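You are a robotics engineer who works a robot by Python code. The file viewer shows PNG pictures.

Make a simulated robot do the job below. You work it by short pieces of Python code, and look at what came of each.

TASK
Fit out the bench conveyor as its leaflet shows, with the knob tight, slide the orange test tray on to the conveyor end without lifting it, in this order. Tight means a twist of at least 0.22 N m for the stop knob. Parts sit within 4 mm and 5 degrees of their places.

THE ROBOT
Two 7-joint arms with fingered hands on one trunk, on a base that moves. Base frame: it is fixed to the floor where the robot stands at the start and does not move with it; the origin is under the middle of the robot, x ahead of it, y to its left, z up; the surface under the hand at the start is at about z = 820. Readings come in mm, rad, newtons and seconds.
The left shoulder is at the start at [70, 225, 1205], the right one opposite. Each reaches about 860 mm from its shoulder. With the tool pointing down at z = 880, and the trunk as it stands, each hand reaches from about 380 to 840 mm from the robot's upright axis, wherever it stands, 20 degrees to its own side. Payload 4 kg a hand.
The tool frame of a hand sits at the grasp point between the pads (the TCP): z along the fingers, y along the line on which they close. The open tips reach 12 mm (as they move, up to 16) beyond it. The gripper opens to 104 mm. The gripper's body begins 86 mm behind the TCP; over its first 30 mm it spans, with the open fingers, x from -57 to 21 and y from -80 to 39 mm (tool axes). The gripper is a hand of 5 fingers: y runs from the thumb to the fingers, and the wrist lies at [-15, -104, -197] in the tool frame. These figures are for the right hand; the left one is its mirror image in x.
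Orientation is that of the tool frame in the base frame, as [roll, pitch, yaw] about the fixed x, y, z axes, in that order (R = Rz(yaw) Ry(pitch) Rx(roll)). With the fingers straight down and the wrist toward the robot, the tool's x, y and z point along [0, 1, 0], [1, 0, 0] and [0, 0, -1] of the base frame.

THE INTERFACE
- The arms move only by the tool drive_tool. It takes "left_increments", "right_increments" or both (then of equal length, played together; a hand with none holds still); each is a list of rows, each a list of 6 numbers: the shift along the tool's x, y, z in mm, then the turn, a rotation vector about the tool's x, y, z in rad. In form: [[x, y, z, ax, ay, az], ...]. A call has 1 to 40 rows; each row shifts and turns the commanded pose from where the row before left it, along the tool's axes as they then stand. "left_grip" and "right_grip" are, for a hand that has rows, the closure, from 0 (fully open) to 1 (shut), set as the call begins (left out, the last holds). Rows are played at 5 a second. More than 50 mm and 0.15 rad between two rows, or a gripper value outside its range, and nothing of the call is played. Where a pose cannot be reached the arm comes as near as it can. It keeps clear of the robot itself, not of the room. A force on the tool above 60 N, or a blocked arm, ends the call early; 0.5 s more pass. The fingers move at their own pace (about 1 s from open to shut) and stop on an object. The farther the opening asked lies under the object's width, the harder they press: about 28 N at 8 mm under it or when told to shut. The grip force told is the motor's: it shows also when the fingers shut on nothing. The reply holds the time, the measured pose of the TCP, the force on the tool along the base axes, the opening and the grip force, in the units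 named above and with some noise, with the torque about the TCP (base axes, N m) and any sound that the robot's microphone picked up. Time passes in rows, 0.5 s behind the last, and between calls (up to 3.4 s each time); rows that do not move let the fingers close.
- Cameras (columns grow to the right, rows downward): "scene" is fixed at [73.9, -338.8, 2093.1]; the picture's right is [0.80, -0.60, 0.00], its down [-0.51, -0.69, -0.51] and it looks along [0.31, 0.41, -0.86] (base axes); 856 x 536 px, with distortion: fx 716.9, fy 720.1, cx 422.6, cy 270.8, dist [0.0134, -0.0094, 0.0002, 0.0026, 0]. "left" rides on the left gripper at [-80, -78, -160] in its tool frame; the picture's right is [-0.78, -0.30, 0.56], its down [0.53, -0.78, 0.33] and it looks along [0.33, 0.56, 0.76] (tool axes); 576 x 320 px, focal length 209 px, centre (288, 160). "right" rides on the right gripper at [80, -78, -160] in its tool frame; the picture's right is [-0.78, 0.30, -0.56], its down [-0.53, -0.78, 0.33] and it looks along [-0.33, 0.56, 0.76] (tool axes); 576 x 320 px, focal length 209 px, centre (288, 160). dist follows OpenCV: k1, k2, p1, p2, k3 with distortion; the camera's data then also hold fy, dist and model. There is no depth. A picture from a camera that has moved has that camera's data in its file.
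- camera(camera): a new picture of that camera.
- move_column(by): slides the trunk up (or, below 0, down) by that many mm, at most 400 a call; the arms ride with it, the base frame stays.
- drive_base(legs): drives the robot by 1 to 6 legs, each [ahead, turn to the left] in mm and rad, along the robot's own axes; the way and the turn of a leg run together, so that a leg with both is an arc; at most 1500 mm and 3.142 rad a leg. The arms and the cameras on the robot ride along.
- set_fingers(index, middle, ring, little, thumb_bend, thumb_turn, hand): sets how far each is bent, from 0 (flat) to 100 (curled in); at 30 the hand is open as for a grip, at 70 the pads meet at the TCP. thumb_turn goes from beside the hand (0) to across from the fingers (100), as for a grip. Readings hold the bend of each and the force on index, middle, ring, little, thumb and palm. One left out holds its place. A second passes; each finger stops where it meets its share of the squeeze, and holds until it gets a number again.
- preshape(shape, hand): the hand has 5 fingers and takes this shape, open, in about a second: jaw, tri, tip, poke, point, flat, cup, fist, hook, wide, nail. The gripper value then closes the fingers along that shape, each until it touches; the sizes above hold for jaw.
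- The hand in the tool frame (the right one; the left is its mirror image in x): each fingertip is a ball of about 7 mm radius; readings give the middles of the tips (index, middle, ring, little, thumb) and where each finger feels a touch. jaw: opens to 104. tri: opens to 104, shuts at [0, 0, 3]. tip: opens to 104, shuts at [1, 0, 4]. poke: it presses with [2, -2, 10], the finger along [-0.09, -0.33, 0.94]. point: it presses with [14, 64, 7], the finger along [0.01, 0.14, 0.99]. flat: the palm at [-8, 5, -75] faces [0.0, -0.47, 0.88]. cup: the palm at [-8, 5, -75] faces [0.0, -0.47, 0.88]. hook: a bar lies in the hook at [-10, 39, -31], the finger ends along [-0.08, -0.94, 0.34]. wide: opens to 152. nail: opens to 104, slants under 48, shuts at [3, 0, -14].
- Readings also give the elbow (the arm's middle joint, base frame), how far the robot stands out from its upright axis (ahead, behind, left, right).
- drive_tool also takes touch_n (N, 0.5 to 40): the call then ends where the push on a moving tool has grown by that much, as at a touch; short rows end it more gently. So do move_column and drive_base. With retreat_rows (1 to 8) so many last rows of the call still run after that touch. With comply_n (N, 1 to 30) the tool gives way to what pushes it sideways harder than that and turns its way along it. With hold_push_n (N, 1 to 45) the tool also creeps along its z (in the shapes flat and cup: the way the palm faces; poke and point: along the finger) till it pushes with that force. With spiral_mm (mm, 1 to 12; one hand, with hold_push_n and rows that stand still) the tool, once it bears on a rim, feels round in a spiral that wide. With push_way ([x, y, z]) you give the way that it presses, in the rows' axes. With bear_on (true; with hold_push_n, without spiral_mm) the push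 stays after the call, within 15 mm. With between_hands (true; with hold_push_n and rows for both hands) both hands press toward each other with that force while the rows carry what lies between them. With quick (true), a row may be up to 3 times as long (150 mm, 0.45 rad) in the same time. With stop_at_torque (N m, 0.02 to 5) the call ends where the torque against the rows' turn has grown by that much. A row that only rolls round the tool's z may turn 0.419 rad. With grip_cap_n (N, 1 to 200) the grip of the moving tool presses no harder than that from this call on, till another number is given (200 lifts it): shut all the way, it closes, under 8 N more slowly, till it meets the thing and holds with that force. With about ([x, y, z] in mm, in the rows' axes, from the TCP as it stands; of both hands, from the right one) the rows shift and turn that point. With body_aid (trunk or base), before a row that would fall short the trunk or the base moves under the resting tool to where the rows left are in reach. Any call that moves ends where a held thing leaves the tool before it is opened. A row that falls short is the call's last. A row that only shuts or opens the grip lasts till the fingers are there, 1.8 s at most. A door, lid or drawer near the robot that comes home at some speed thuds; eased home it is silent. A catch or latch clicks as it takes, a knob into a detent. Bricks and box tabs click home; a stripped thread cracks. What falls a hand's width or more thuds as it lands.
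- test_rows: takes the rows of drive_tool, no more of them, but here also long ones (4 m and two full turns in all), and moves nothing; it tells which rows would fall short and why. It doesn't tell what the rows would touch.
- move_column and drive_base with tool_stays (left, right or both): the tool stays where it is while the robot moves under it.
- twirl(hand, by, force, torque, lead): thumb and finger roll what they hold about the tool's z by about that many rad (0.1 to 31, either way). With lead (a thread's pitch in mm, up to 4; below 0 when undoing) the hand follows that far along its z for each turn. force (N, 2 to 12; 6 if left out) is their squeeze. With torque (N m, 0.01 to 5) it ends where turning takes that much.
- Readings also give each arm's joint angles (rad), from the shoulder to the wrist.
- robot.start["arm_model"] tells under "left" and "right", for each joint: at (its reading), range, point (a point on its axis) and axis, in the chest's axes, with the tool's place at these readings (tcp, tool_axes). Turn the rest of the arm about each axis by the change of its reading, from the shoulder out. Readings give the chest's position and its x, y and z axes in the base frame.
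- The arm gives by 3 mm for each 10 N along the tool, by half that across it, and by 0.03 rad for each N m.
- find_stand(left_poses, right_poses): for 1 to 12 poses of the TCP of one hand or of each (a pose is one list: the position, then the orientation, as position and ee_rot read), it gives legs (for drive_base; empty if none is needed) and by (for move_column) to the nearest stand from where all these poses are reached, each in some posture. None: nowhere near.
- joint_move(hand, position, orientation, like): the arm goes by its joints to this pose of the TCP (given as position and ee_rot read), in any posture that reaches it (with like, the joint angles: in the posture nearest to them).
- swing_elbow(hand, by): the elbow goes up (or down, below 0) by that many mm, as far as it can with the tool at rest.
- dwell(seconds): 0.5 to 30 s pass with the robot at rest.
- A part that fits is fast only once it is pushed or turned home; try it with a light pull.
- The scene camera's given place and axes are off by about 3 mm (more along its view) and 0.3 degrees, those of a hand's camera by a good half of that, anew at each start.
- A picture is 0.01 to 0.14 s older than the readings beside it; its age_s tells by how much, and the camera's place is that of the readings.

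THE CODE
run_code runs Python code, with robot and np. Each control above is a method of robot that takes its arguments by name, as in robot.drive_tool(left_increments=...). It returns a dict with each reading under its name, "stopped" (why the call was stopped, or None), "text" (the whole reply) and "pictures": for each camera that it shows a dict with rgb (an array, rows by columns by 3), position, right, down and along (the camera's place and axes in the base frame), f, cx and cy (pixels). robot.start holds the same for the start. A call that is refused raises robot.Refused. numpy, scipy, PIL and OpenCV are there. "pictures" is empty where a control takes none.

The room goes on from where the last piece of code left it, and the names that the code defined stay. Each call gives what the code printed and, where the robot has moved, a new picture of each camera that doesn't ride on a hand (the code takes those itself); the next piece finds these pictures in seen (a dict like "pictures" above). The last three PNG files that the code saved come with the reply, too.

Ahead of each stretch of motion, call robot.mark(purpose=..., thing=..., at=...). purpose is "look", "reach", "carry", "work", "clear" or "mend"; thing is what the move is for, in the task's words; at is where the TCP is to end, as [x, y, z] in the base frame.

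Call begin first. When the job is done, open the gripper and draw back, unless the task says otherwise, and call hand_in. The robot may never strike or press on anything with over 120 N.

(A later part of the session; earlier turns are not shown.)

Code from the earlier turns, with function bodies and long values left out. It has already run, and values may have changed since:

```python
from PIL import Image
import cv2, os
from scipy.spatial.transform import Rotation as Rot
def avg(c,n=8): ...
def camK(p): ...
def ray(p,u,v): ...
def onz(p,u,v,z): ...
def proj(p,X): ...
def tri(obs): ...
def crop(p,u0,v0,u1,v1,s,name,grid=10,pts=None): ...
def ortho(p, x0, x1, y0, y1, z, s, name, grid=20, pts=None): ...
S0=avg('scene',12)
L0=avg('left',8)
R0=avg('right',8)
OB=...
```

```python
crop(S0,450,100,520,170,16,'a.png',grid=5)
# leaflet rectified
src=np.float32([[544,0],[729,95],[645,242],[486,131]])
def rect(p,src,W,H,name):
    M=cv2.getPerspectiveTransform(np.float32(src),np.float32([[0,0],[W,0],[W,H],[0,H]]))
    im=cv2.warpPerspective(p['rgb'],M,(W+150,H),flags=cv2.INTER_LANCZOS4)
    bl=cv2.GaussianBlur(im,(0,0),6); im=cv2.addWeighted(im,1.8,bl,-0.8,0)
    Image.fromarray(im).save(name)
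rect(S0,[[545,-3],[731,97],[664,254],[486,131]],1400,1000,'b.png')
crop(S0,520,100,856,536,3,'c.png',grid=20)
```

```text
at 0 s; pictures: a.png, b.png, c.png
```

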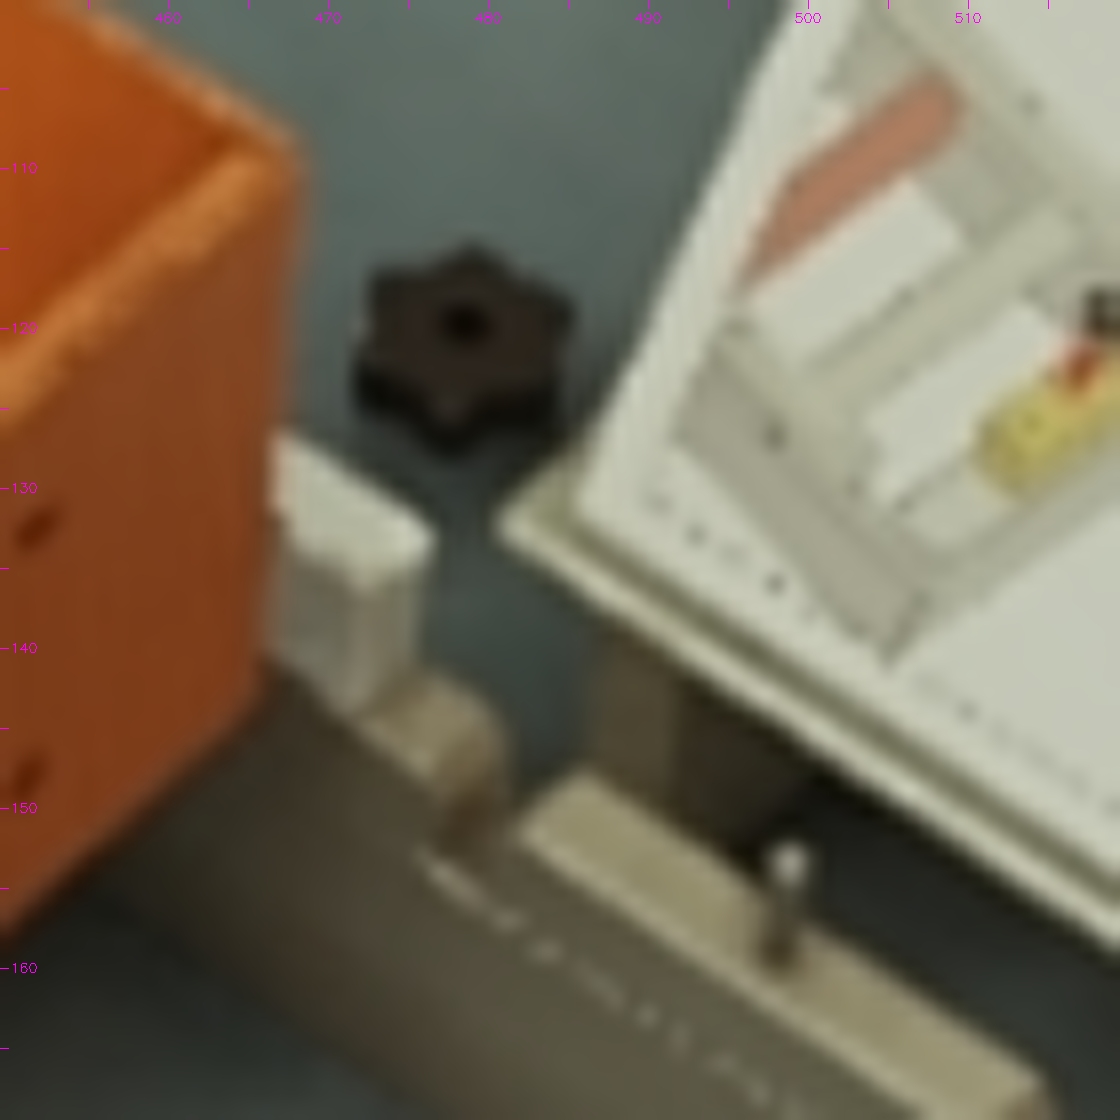

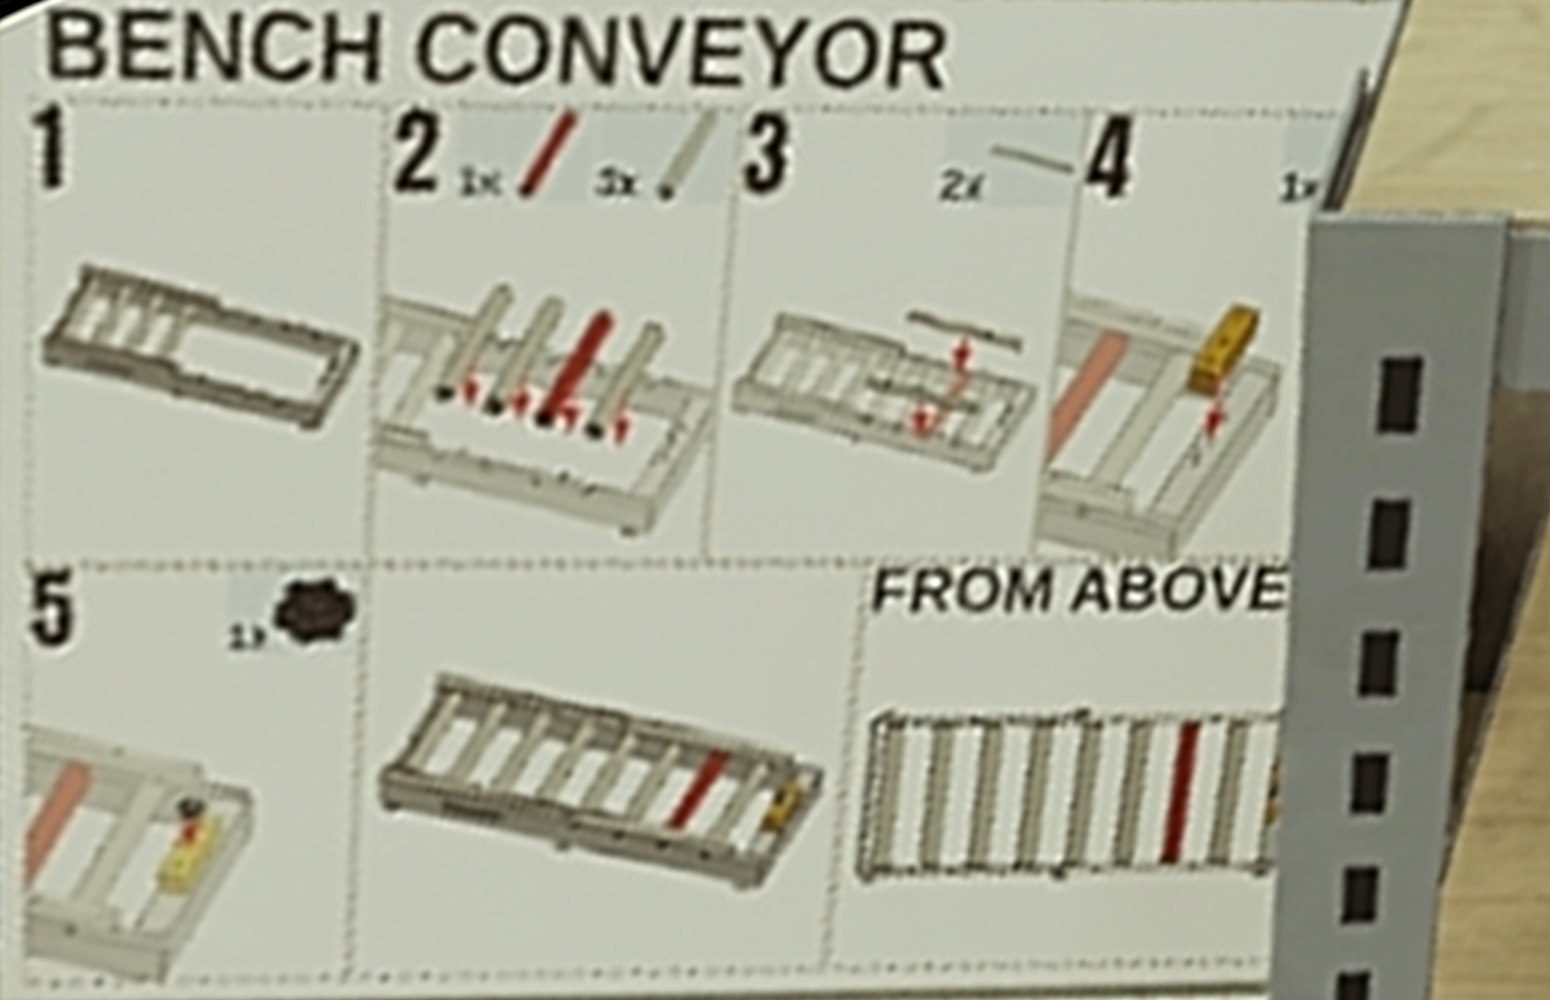

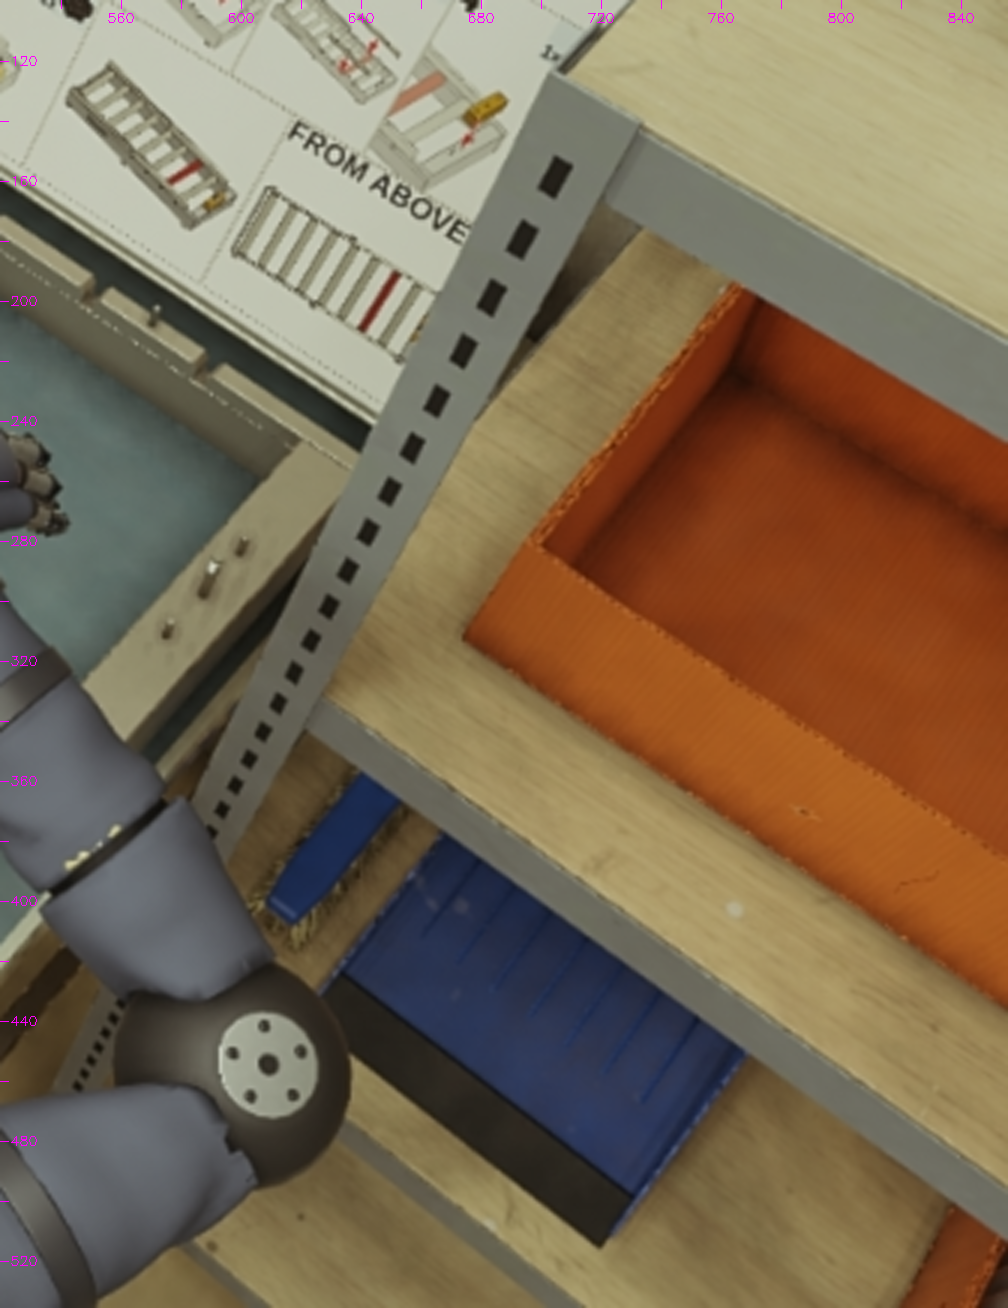

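```python
from scipy.optimize import least_squares
def vline(obs):
    A=[];b=[]
    for p,u,v in obs:
        c,w=ray(p,u,v); n=np.array([-w[1],w[0]]); n/=np.linalg.norm(n); A.append(n); b.append(n@c[:2])
    return np.linalg.lstsq(np.array(A),np.array(b),rcond=None)[0]
post=vline([(S0,705,158.7),(S0,602.3,353.7),(R0,465,146.5),(R0,507.5,133),(R0,562,115)])
print('post front holes',post)
c,w=ray(S0,705,123); print('post top', c+w*np.linalg.norm(post-c[:2])/np.linalg.norm(w[:2]))
crop(L0,200,0,400,130,7,'a.png')
crop(R0,200,0,420,130,6,'b.png')
crop(S0,230,0,500,240,5,'c.png')
```

```text
post front holes [ 643.11603587 -105.67197534]
post top [ 636.77901856  -90.76213628 1508.82144098]
at 0 s; pictures: a.png, b.png, c.png
```

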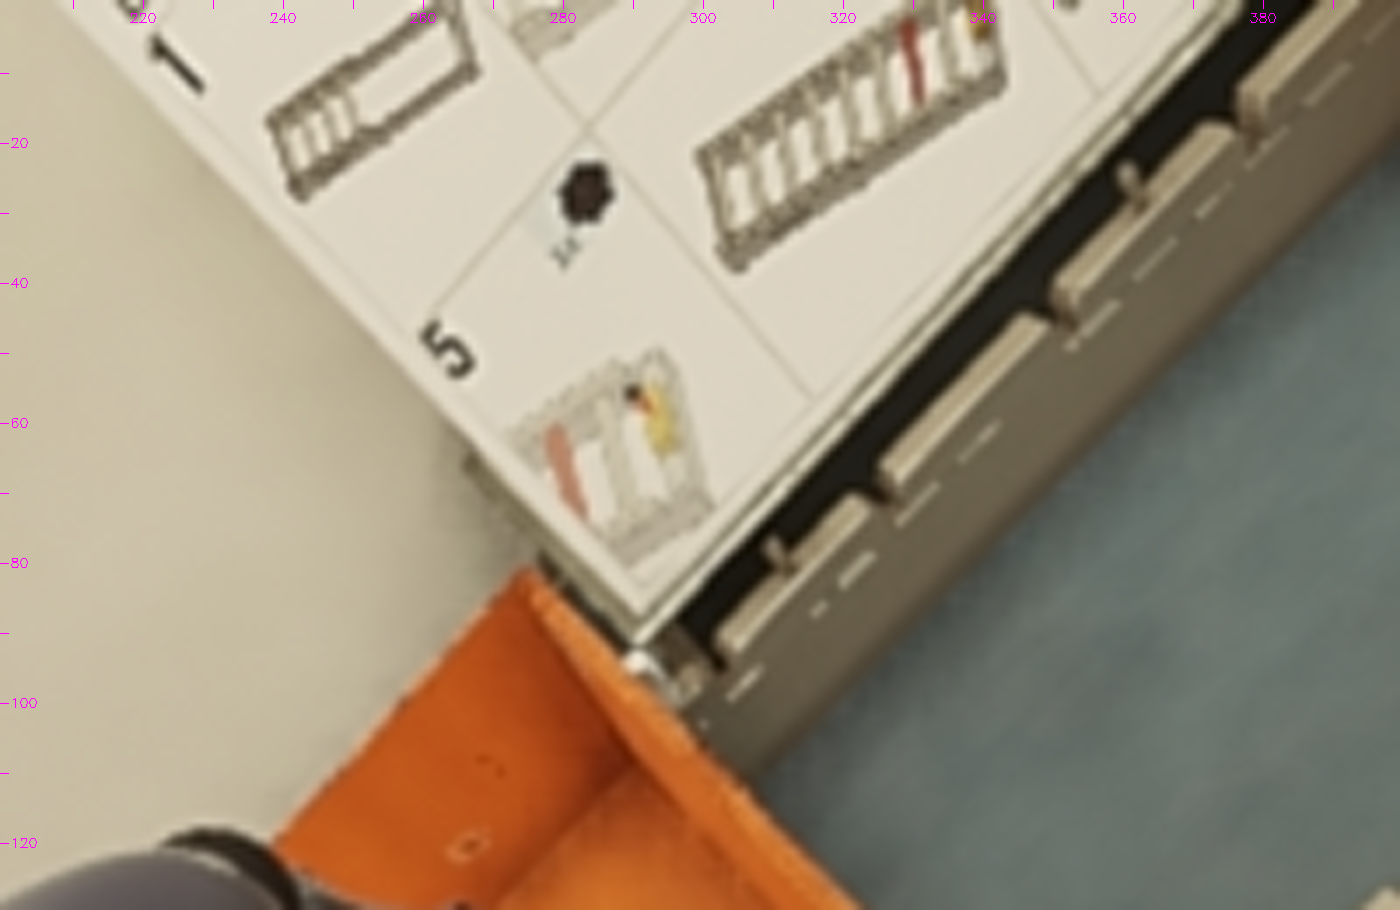

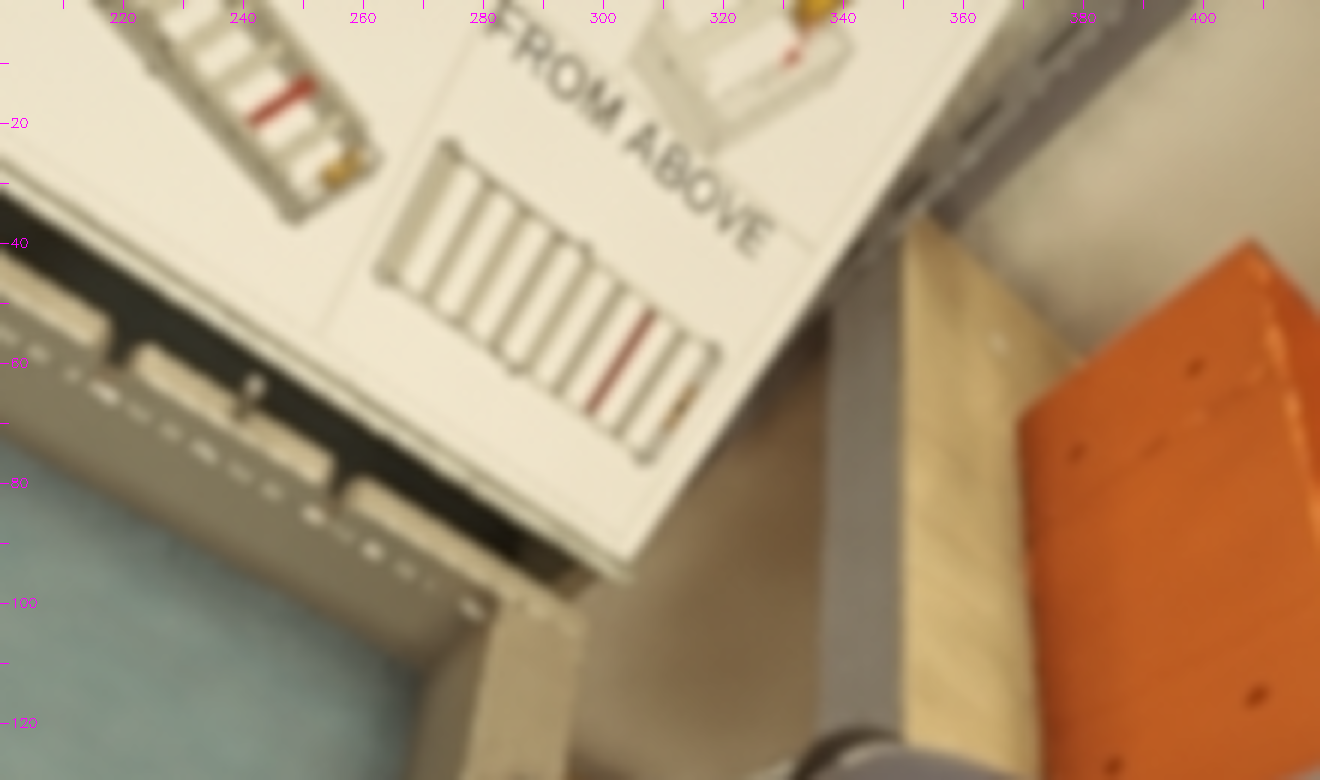

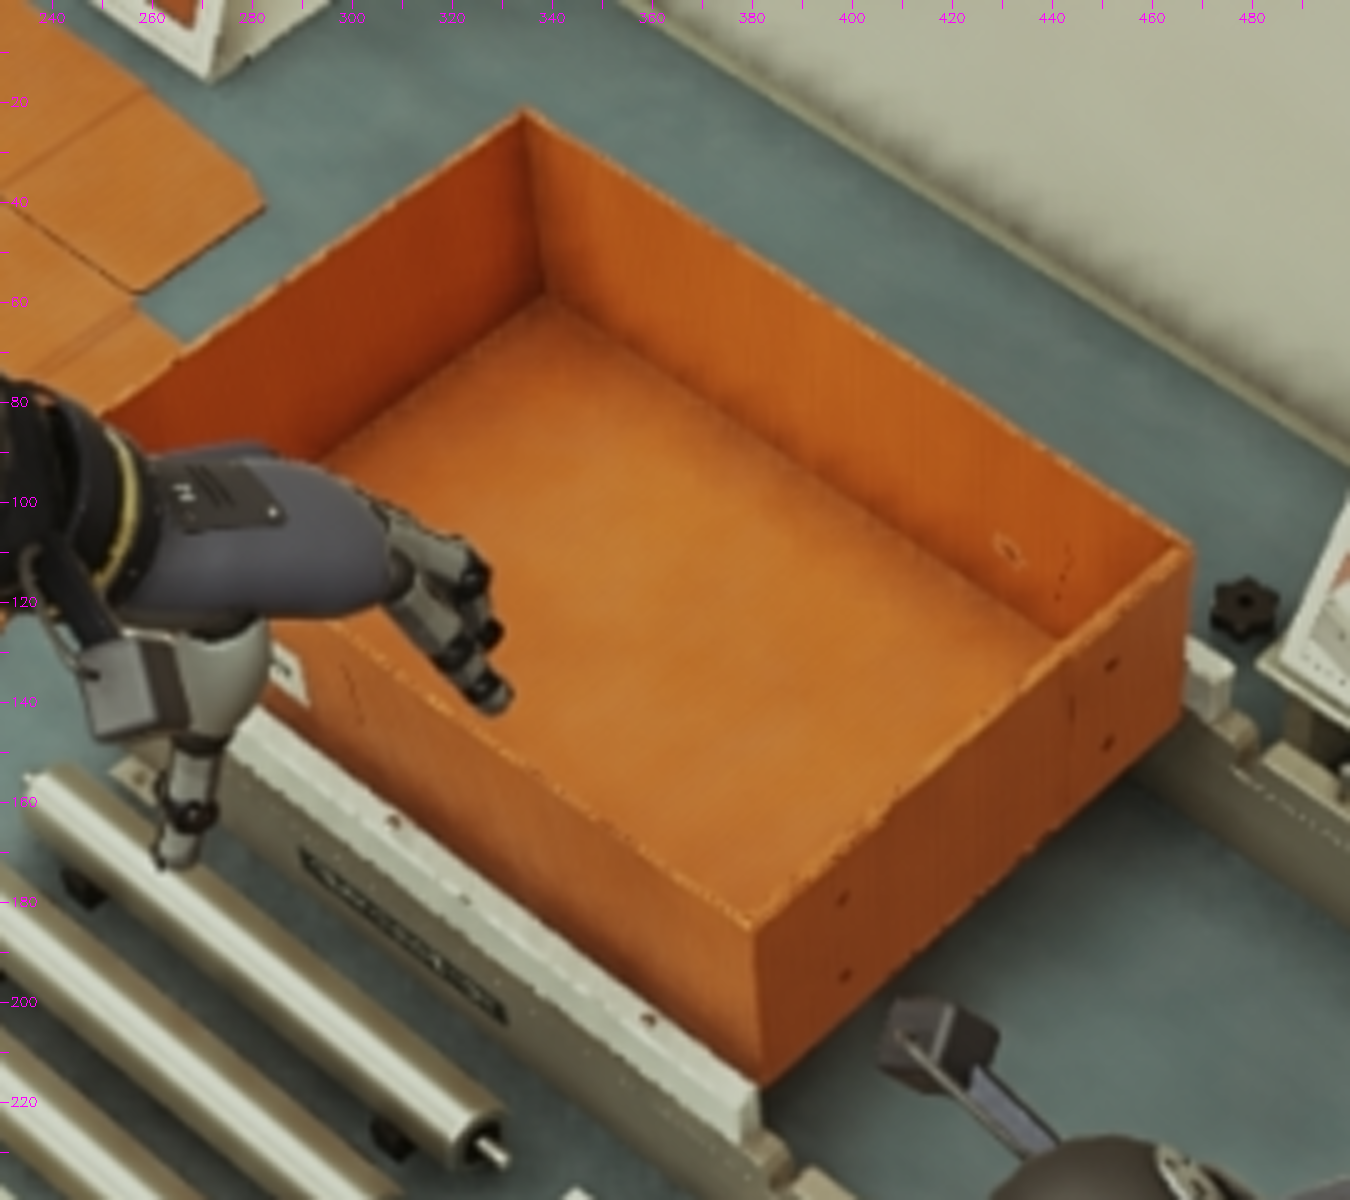

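```python
S0['cam']='scene';L0['cam']='left';R0['cam']='right'
OB.update({
'ledgeL':[(S0,480.8,132.2),(L0,290.5,91)],
'lk':[(S0,545.1,101.5),(L0,283.2,27.1)],
'l5':[(S0,518.5,118.7),(L0,290,55.8)],
'ly':[(S0,590.7,166.3),(L0,339.5,2),(R0,256,27.5)],
'lrb':[(S0,640,209.5),(R0,297.8,68.3)],
'lrt':[(S0,651.5,190.3),(R0,307.7,51.3)],
'tFR':[(S0,467.8,108.8),(L0,274.5,80.5)],
'tNR':[(S0,380,185),(L0,331,141.3)],
'fh1':[(S0,359.3,203.2),(L0,335.9,175.8)],
'fh2':[(S0,308.3,163.7),(L0,286.3,219.3)],
})
CORR={c:np.zeros(6) for c in ['scene','left','right']}
def corrected(p,cv=None,pv=None):
    cv=CORR[p['cam']] if cv is None else cv
    K,d,R,c=camK(p)
    if pv is None: pv=p.get('pv',np.zeros(6))
    t=cv+pv
    q=dict(p); q['position']=c+R.T@t[:3]
    R2=Rot.from_rotvec(t[3:]).as_matrix().T@R
    q['right'],q['down'],q['along']=R2
    return q
def BA(OB,cons,sig=0.5,verbose=True,pvs=(0.4,0.001)):
    pics=[]
    for o in OB.values():
        for t in o:
            if not any(t[0] is q for q in pics): pics.append(t[0])
    names=list(OB); cams=['scene','left','right']
    X0=[]
    for k in names:
        o=OB[k]
        X0.append(tri([(corrected(t[0]),t[1],t[2]) for t in o])[0] if len(o)>1 else onz(corrected(o[0][0]),o[0][1],o[0][2],880))
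    x0=np.r_[np.concatenate([CORR[c] for c in cams]),np.zeros(6*len(pics)),np.ravel(X0)]
    pob=[[(i,t[1],t[2],(t[3] if len(t)>3 else sig)) for i,k in enumerate(names) for t in OB[k] if t[0] is p] for p in pics]
    pob=[np.array(a) for a in pob]
    def f(x,det=False):
        C={c:x[6*i:6*i+6] for i,c in enumerate(cams)}
        pv=x[18:18+6*len(pics)].reshape(-1,6); X=x[18+6*len(pics):].reshape(-1,3)
        r=[C['scene']/[3,3,5,.005,.005,.005],C['left']/[1.8,1.8,3,.004,.004,.004],C['right']/[1.8,1.8,3,.004,.004,.004]]
        D={}
        for j,p in enumerate(pics):
            s=np.array([pvs[0]]*3+[pvs[1]]*3)*(0.01 if p['cam']=='scene' else 1)
            r.append(pv[j]/s)
            q=corrected(p,C[p['cam']],pv[j]); a=pob[j]
            e=proj(q,X[a[:,0].astype(int)])-a[:,1:3]
            r.append((e/a[:,3:4]).ravel())
            if det:
                for i,ee in zip(a[:,0].astype(int),e): D.setdefault(names[i],[]).append(ee.round(1).tolist())
        Pn=dict(zip(names,X))
        r.append(np.array(cons(Pn)))
        if det: return C,pv,Pn,D
        return np.concatenate(r)
    sc=np.r_[np.tile([1,1,1,.002,.002,.002],3+len(pics)),np.ones(3*len(names))]
    s=least_squares(f,x0,loss='soft_l1',f_scale=1.5,x_scale=sc,max_nfev=40)
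    C,pv,Pn,D=f(s.x,True)
    for c in cams: CORR[c]=C[c].copy()
    for p,v in zip(pics,pv): p['pv']=v.copy()
    if verbose:
        print('cost',s.cost)
        for c in cams: print(c,C[c][:3].round(1),C[c][3:].round(4))
        for k in names: print(k,Pn[k].round(1),D[k])
    return Pn
def cons0(P):
    r=[]
    def same(ks,s=.3):
        for k in ks[1:]: r.append((P[k][2]-P[ks[0]][2])/s)
    same(['A1','A2','B1','B2']);same(['Y1','Y2','Y3']);same(['np1','np2','fp1','fp2']);same(['e1b','e2b','sb']);same(['r1e','r2e','r3e']);same(['r4s','r4e']);same(['tFR','tNR'],1);same(['fh1','fh2'])
    n=np.linalg.norm
    d=n(P['np1']-P['np2'])
    r+= [(n(P['A1']-P['A2'])-d)/.3,(n(P['B1']-P['B2'])-d)/.3]
    r+= list(((P['np2']-P['np1'])-(P['fp2']-P['fp1']))[:2]/.3)
    r+= [((P['np2']-P['np1'])@(P['fp1']-P['np1']))/d/.3]
    r+= list((P['st']-P['sb'])[:2]/.5)
    return r
PT=BA(OB,cons0)
print(PT['np2']-PT['np1'],np.linalg.norm(PT['np2']-PT['np1']),np.linalg.norm(PT['fp1']-PT['np1']))
```

```text
cost 12.034770843988433
scene [1.1 0.4 2. ] [-0.0044  0.0011 -0.0003]
left [-1.   0.8  2.3] [-0.0016 -0.003  -0.0005]
right [ 1.2  0.8 -0.7] [-0.0004  0.0018  0.0016]
A1 [439.7 350.  849.2] [[-0.0, 0.0], [0.1, -0.1]]
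A2 [476.7 164.6 849.2] [[-0.1, 0.0], [0.1, 0.3], [0.1, -0.2]]
B1 [408.7 274.4 849.2] [[0.3, -0.1], [-0.1, 0.2], [-0.1, 0.1]]
B2 [445.8  89.  849.2] [[0.1, -0.2], [0.1, 0.2], [0.1, 0.1]]
Y1 [412.3  24.3 853.3] [[0.0, 0.1], [-0.1, -0.1]]
Y2 [417.1 -15.2 853.3] [[-0.1, -0.0], [0.1, -0.0]]
Y3 [421.4 -54.7 853.3] [[-0.1, -0.0], [0.1, -0.0]]
np1 [505.  298.4 910. ] [[0.6, -0.1], [0.0, 0.3], [0.1, -0.0]]
np2 [542.5 113.1 910. ] [[0.0, -0.1], [-0.3, 0.3]]
fp1 [794.6 356.9 910. ] [[0.1, 0.1], [-0.1, 0.3], [-0.1, -0.1]]
fp2 [832.1 171.6 910. ] [[-0.1, -0.0], [0.1, 0.0], [0.4, -0.2]]
foot [477.3 366.8 825.8] [[0.1, -0.1], [0.1, 0.2]]
e1b [756.7   5.3 893.2] [[0.2, -0.2], [-0.2, 0.4]]
e2b [677.7 -10.1 893.2] [[-0.0, -0.2], [0.1, 0.2]]
sb [716.3  -2.2 893.2] [[-0.0, -0.4], [-0.2, 0.4]]
st [716.2  -2.1 926.5] [[0.1, 0.6], [0.2, -0.5]]
r1e [417.6 443.1 848.6] [[-0.3, 0.1], [-0.1, -0.3]]
r2e [361.9 431.9 848.6] [[-0.5, 0.1], [-0.0, -0.5]]
r3e [305.2 420.9 848.6] [[-0.3, 0.2], [-0.1, -0.2]]
r4s [316.4 369.  845.2] [[0.5, -0.3], [0.1, 0.4]]
r4e [376.7  69.4 845.2] [[0.1, 0.1], [-0.1, -0.0]]
ledgeL [800.6 424.9 911.4] [[-0.0, -0.1], [0.1, 0.0]]
lk [ 885.6  338.  1023.7] [[-0.0, -0.1], [0.1, 0.0]]
l5 [849.5 367.9 970.3] [[0.0, 0.2], [-0.3, -0.1]]
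ly [884.  188.  968.6] [[-0.1, 0.3], [-0.5, -0.1], [0.1, 0.0]]
lrb [899.1  61.5 952.7] [[0.0, 0.0], [-0.0, -0.0]]
lrt [922.   67.2 989.7] [[0.0, 0.0], [-0.0, -0.0]]
tFR [ 763.1  430.2 1001.4] [[0.2, 0.1], [-0.1, 0.3]]
tNR [ 508.8  379.5 1001.1] [[-0.3, -0.1], [0.1, -0.3]]
fh1 [481.2 418.4 922. ] [[0.0, 0.0], [-0.0, 0.0]]
fh2 [452.1 565.4 922. ] [[-0.1, 0.0], [-0.0, -0.2]]
[ 3.74599092e+01 -1.85341856e+02  1.06264635e-02] 189.08952486818936 295.45754388197537
at 0 s; pictures: none, as the robot has not moved
```

```python
O=PT['np1'].copy();O[2]=0
av=(PT['np2']-PT['np1']+PT['fp2']-PT['fp1']);av[2]=0;av/=np.linalg.norm(av); bv=np.array([-av[1],av[0],0]); Z=np.array([0,0,1.])
print(av,bv,np.degrees(np.arctan2(bv[1],bv[0])))
def toC(X): X=np.array(X,float)-O; return np.array([X@av,X@bv,X[2]])
def frC(a,b,z): return O+a*av+b*bv+z*Z
for k in PT: print(k,toC(PT[k]).round(1))
Sc=corrected(S0)
print('robot',toC([0,0,0]))
for n,u,v,z in [('knob',478.5,119.7,840),('knob',478.5,119.7,850),('wall',499,95,821),('wall',356,3,821),('edge',483,470,821),('edge',170,192,821),('trayFL',335,21,1001),('legbot',60,140,0)]:
    print(n,onz(Sc,u,v,z).round(1),toC(onz(Sc,u,v,z)).round(1))
post=vline([(Sc,705,158.7),(Sc,602.3,353.7),(corrected(R0),465,146.5),(corrected(R0),507.5,133),(corrected(R0),562,115)])
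print('post',toC(np.r_[post,0]))
def onb(p,u,v,b):
    c,w=ray(p,u,v); t=(b-toC(c)[1])/(w@bv); return toC(c+w*t)
pb=toC(np.r_[post,0])[1]
print(onb(Sc,705,123,pb),onb(Sc,733,141,pb),onb(Sc,628,333,pb),onb(Sc,621,343,pb))
crop(S0,0,250,440,536,3,'a.png',grid=20)
crop(S0,0,0,360,320,4,'b.png',grid=20)
```

```text
[ 0.19808375 -0.9801851   0.        ] [0.9801851  0.19808375 0.        ] 11.424924082625488
A1 [-63.5 -53.8 849.2]
A2 [125.6 -54.3 849.2]
B1 [  4.5 -99.2 849.2]
B2 [193.5 -99.5 849.2]
Y1 [ 250.3 -145.2  853.3]
Y2 [ 290.  -148.3  853.3]
Y3 [ 329.6 -151.9  853.3]
np1 [  0.   0. 910.]
np2 [189.1   0.  910. ]
fp1 [  0.  295.5 910. ]
fp2 [189.1 295.5 910. ]
foot [-72.5 -13.6 825.8]
e1b [337.2 188.7 893.2]
e2b [336.7 108.2 893.2]
sb [336.5 147.5 893.2]
st [336.4 147.5 926.5]
r1e [-159.2  -57.   848.6]
r2e [-159.2 -113.9  848.6]
r3e [-159.6 -171.6  848.6]
r4s [-106.6 -170.9  845.2]
r4e [ 199.1 -171.1  845.2]
ledgeL [-65.4 314.8 911.4]
lk [  36.7  380.9 1023.7]
l5 [1.000e-01 3.515e+02 9.703e+02]
ly [183.3 349.6 968.6]
lrb [310.3 339.3 952.7]
lrt [309.3 362.9 989.7]
tFR [ -78.   279.1 1001.4]
tNR [ -78.7   19.8 1001.1]
fh1 [-1.223e+02  4.000e-01  9.220e+02]
fh2 [-272.2    1.   922. ]
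robot [ 192.49087229 -554.12096165    0.        ]
knob [863.9 503.6 840. ] [-130.   392.4  840. ]
knob [857.6 496.8 850. ] [-124.6  384.9  850. ]
wall [964.6 548.1 821. ] [-153.7  499.9  821. ]
wall [ 871.5 1026.1  821. ] [-640.7  503.3  821. ]
edge [ 367.9 -125.8  821. ] [ 388.7 -218.4  821. ]
edge [198.1 757.7 821. ] [-510.9 -209.9  821. ]
trayFL [ 688.1  811.3 1001. ] [-466.4  281.1 1001. ]
legbot [  52.3 1937.6    0. ] [-1696.3  -119.      0. ]
post [427.17185775  55.19066351   0.        ]
[ 409.56580141   55.19066351 1501.64759387] [ 444.42383921   55.19066351 1499.32354559] [ 447.98584117   55.19066351 1034.77305645] [446.0881295   55.19066351 993.83273551]
at 0 s; pictures: a.png, b.png
```

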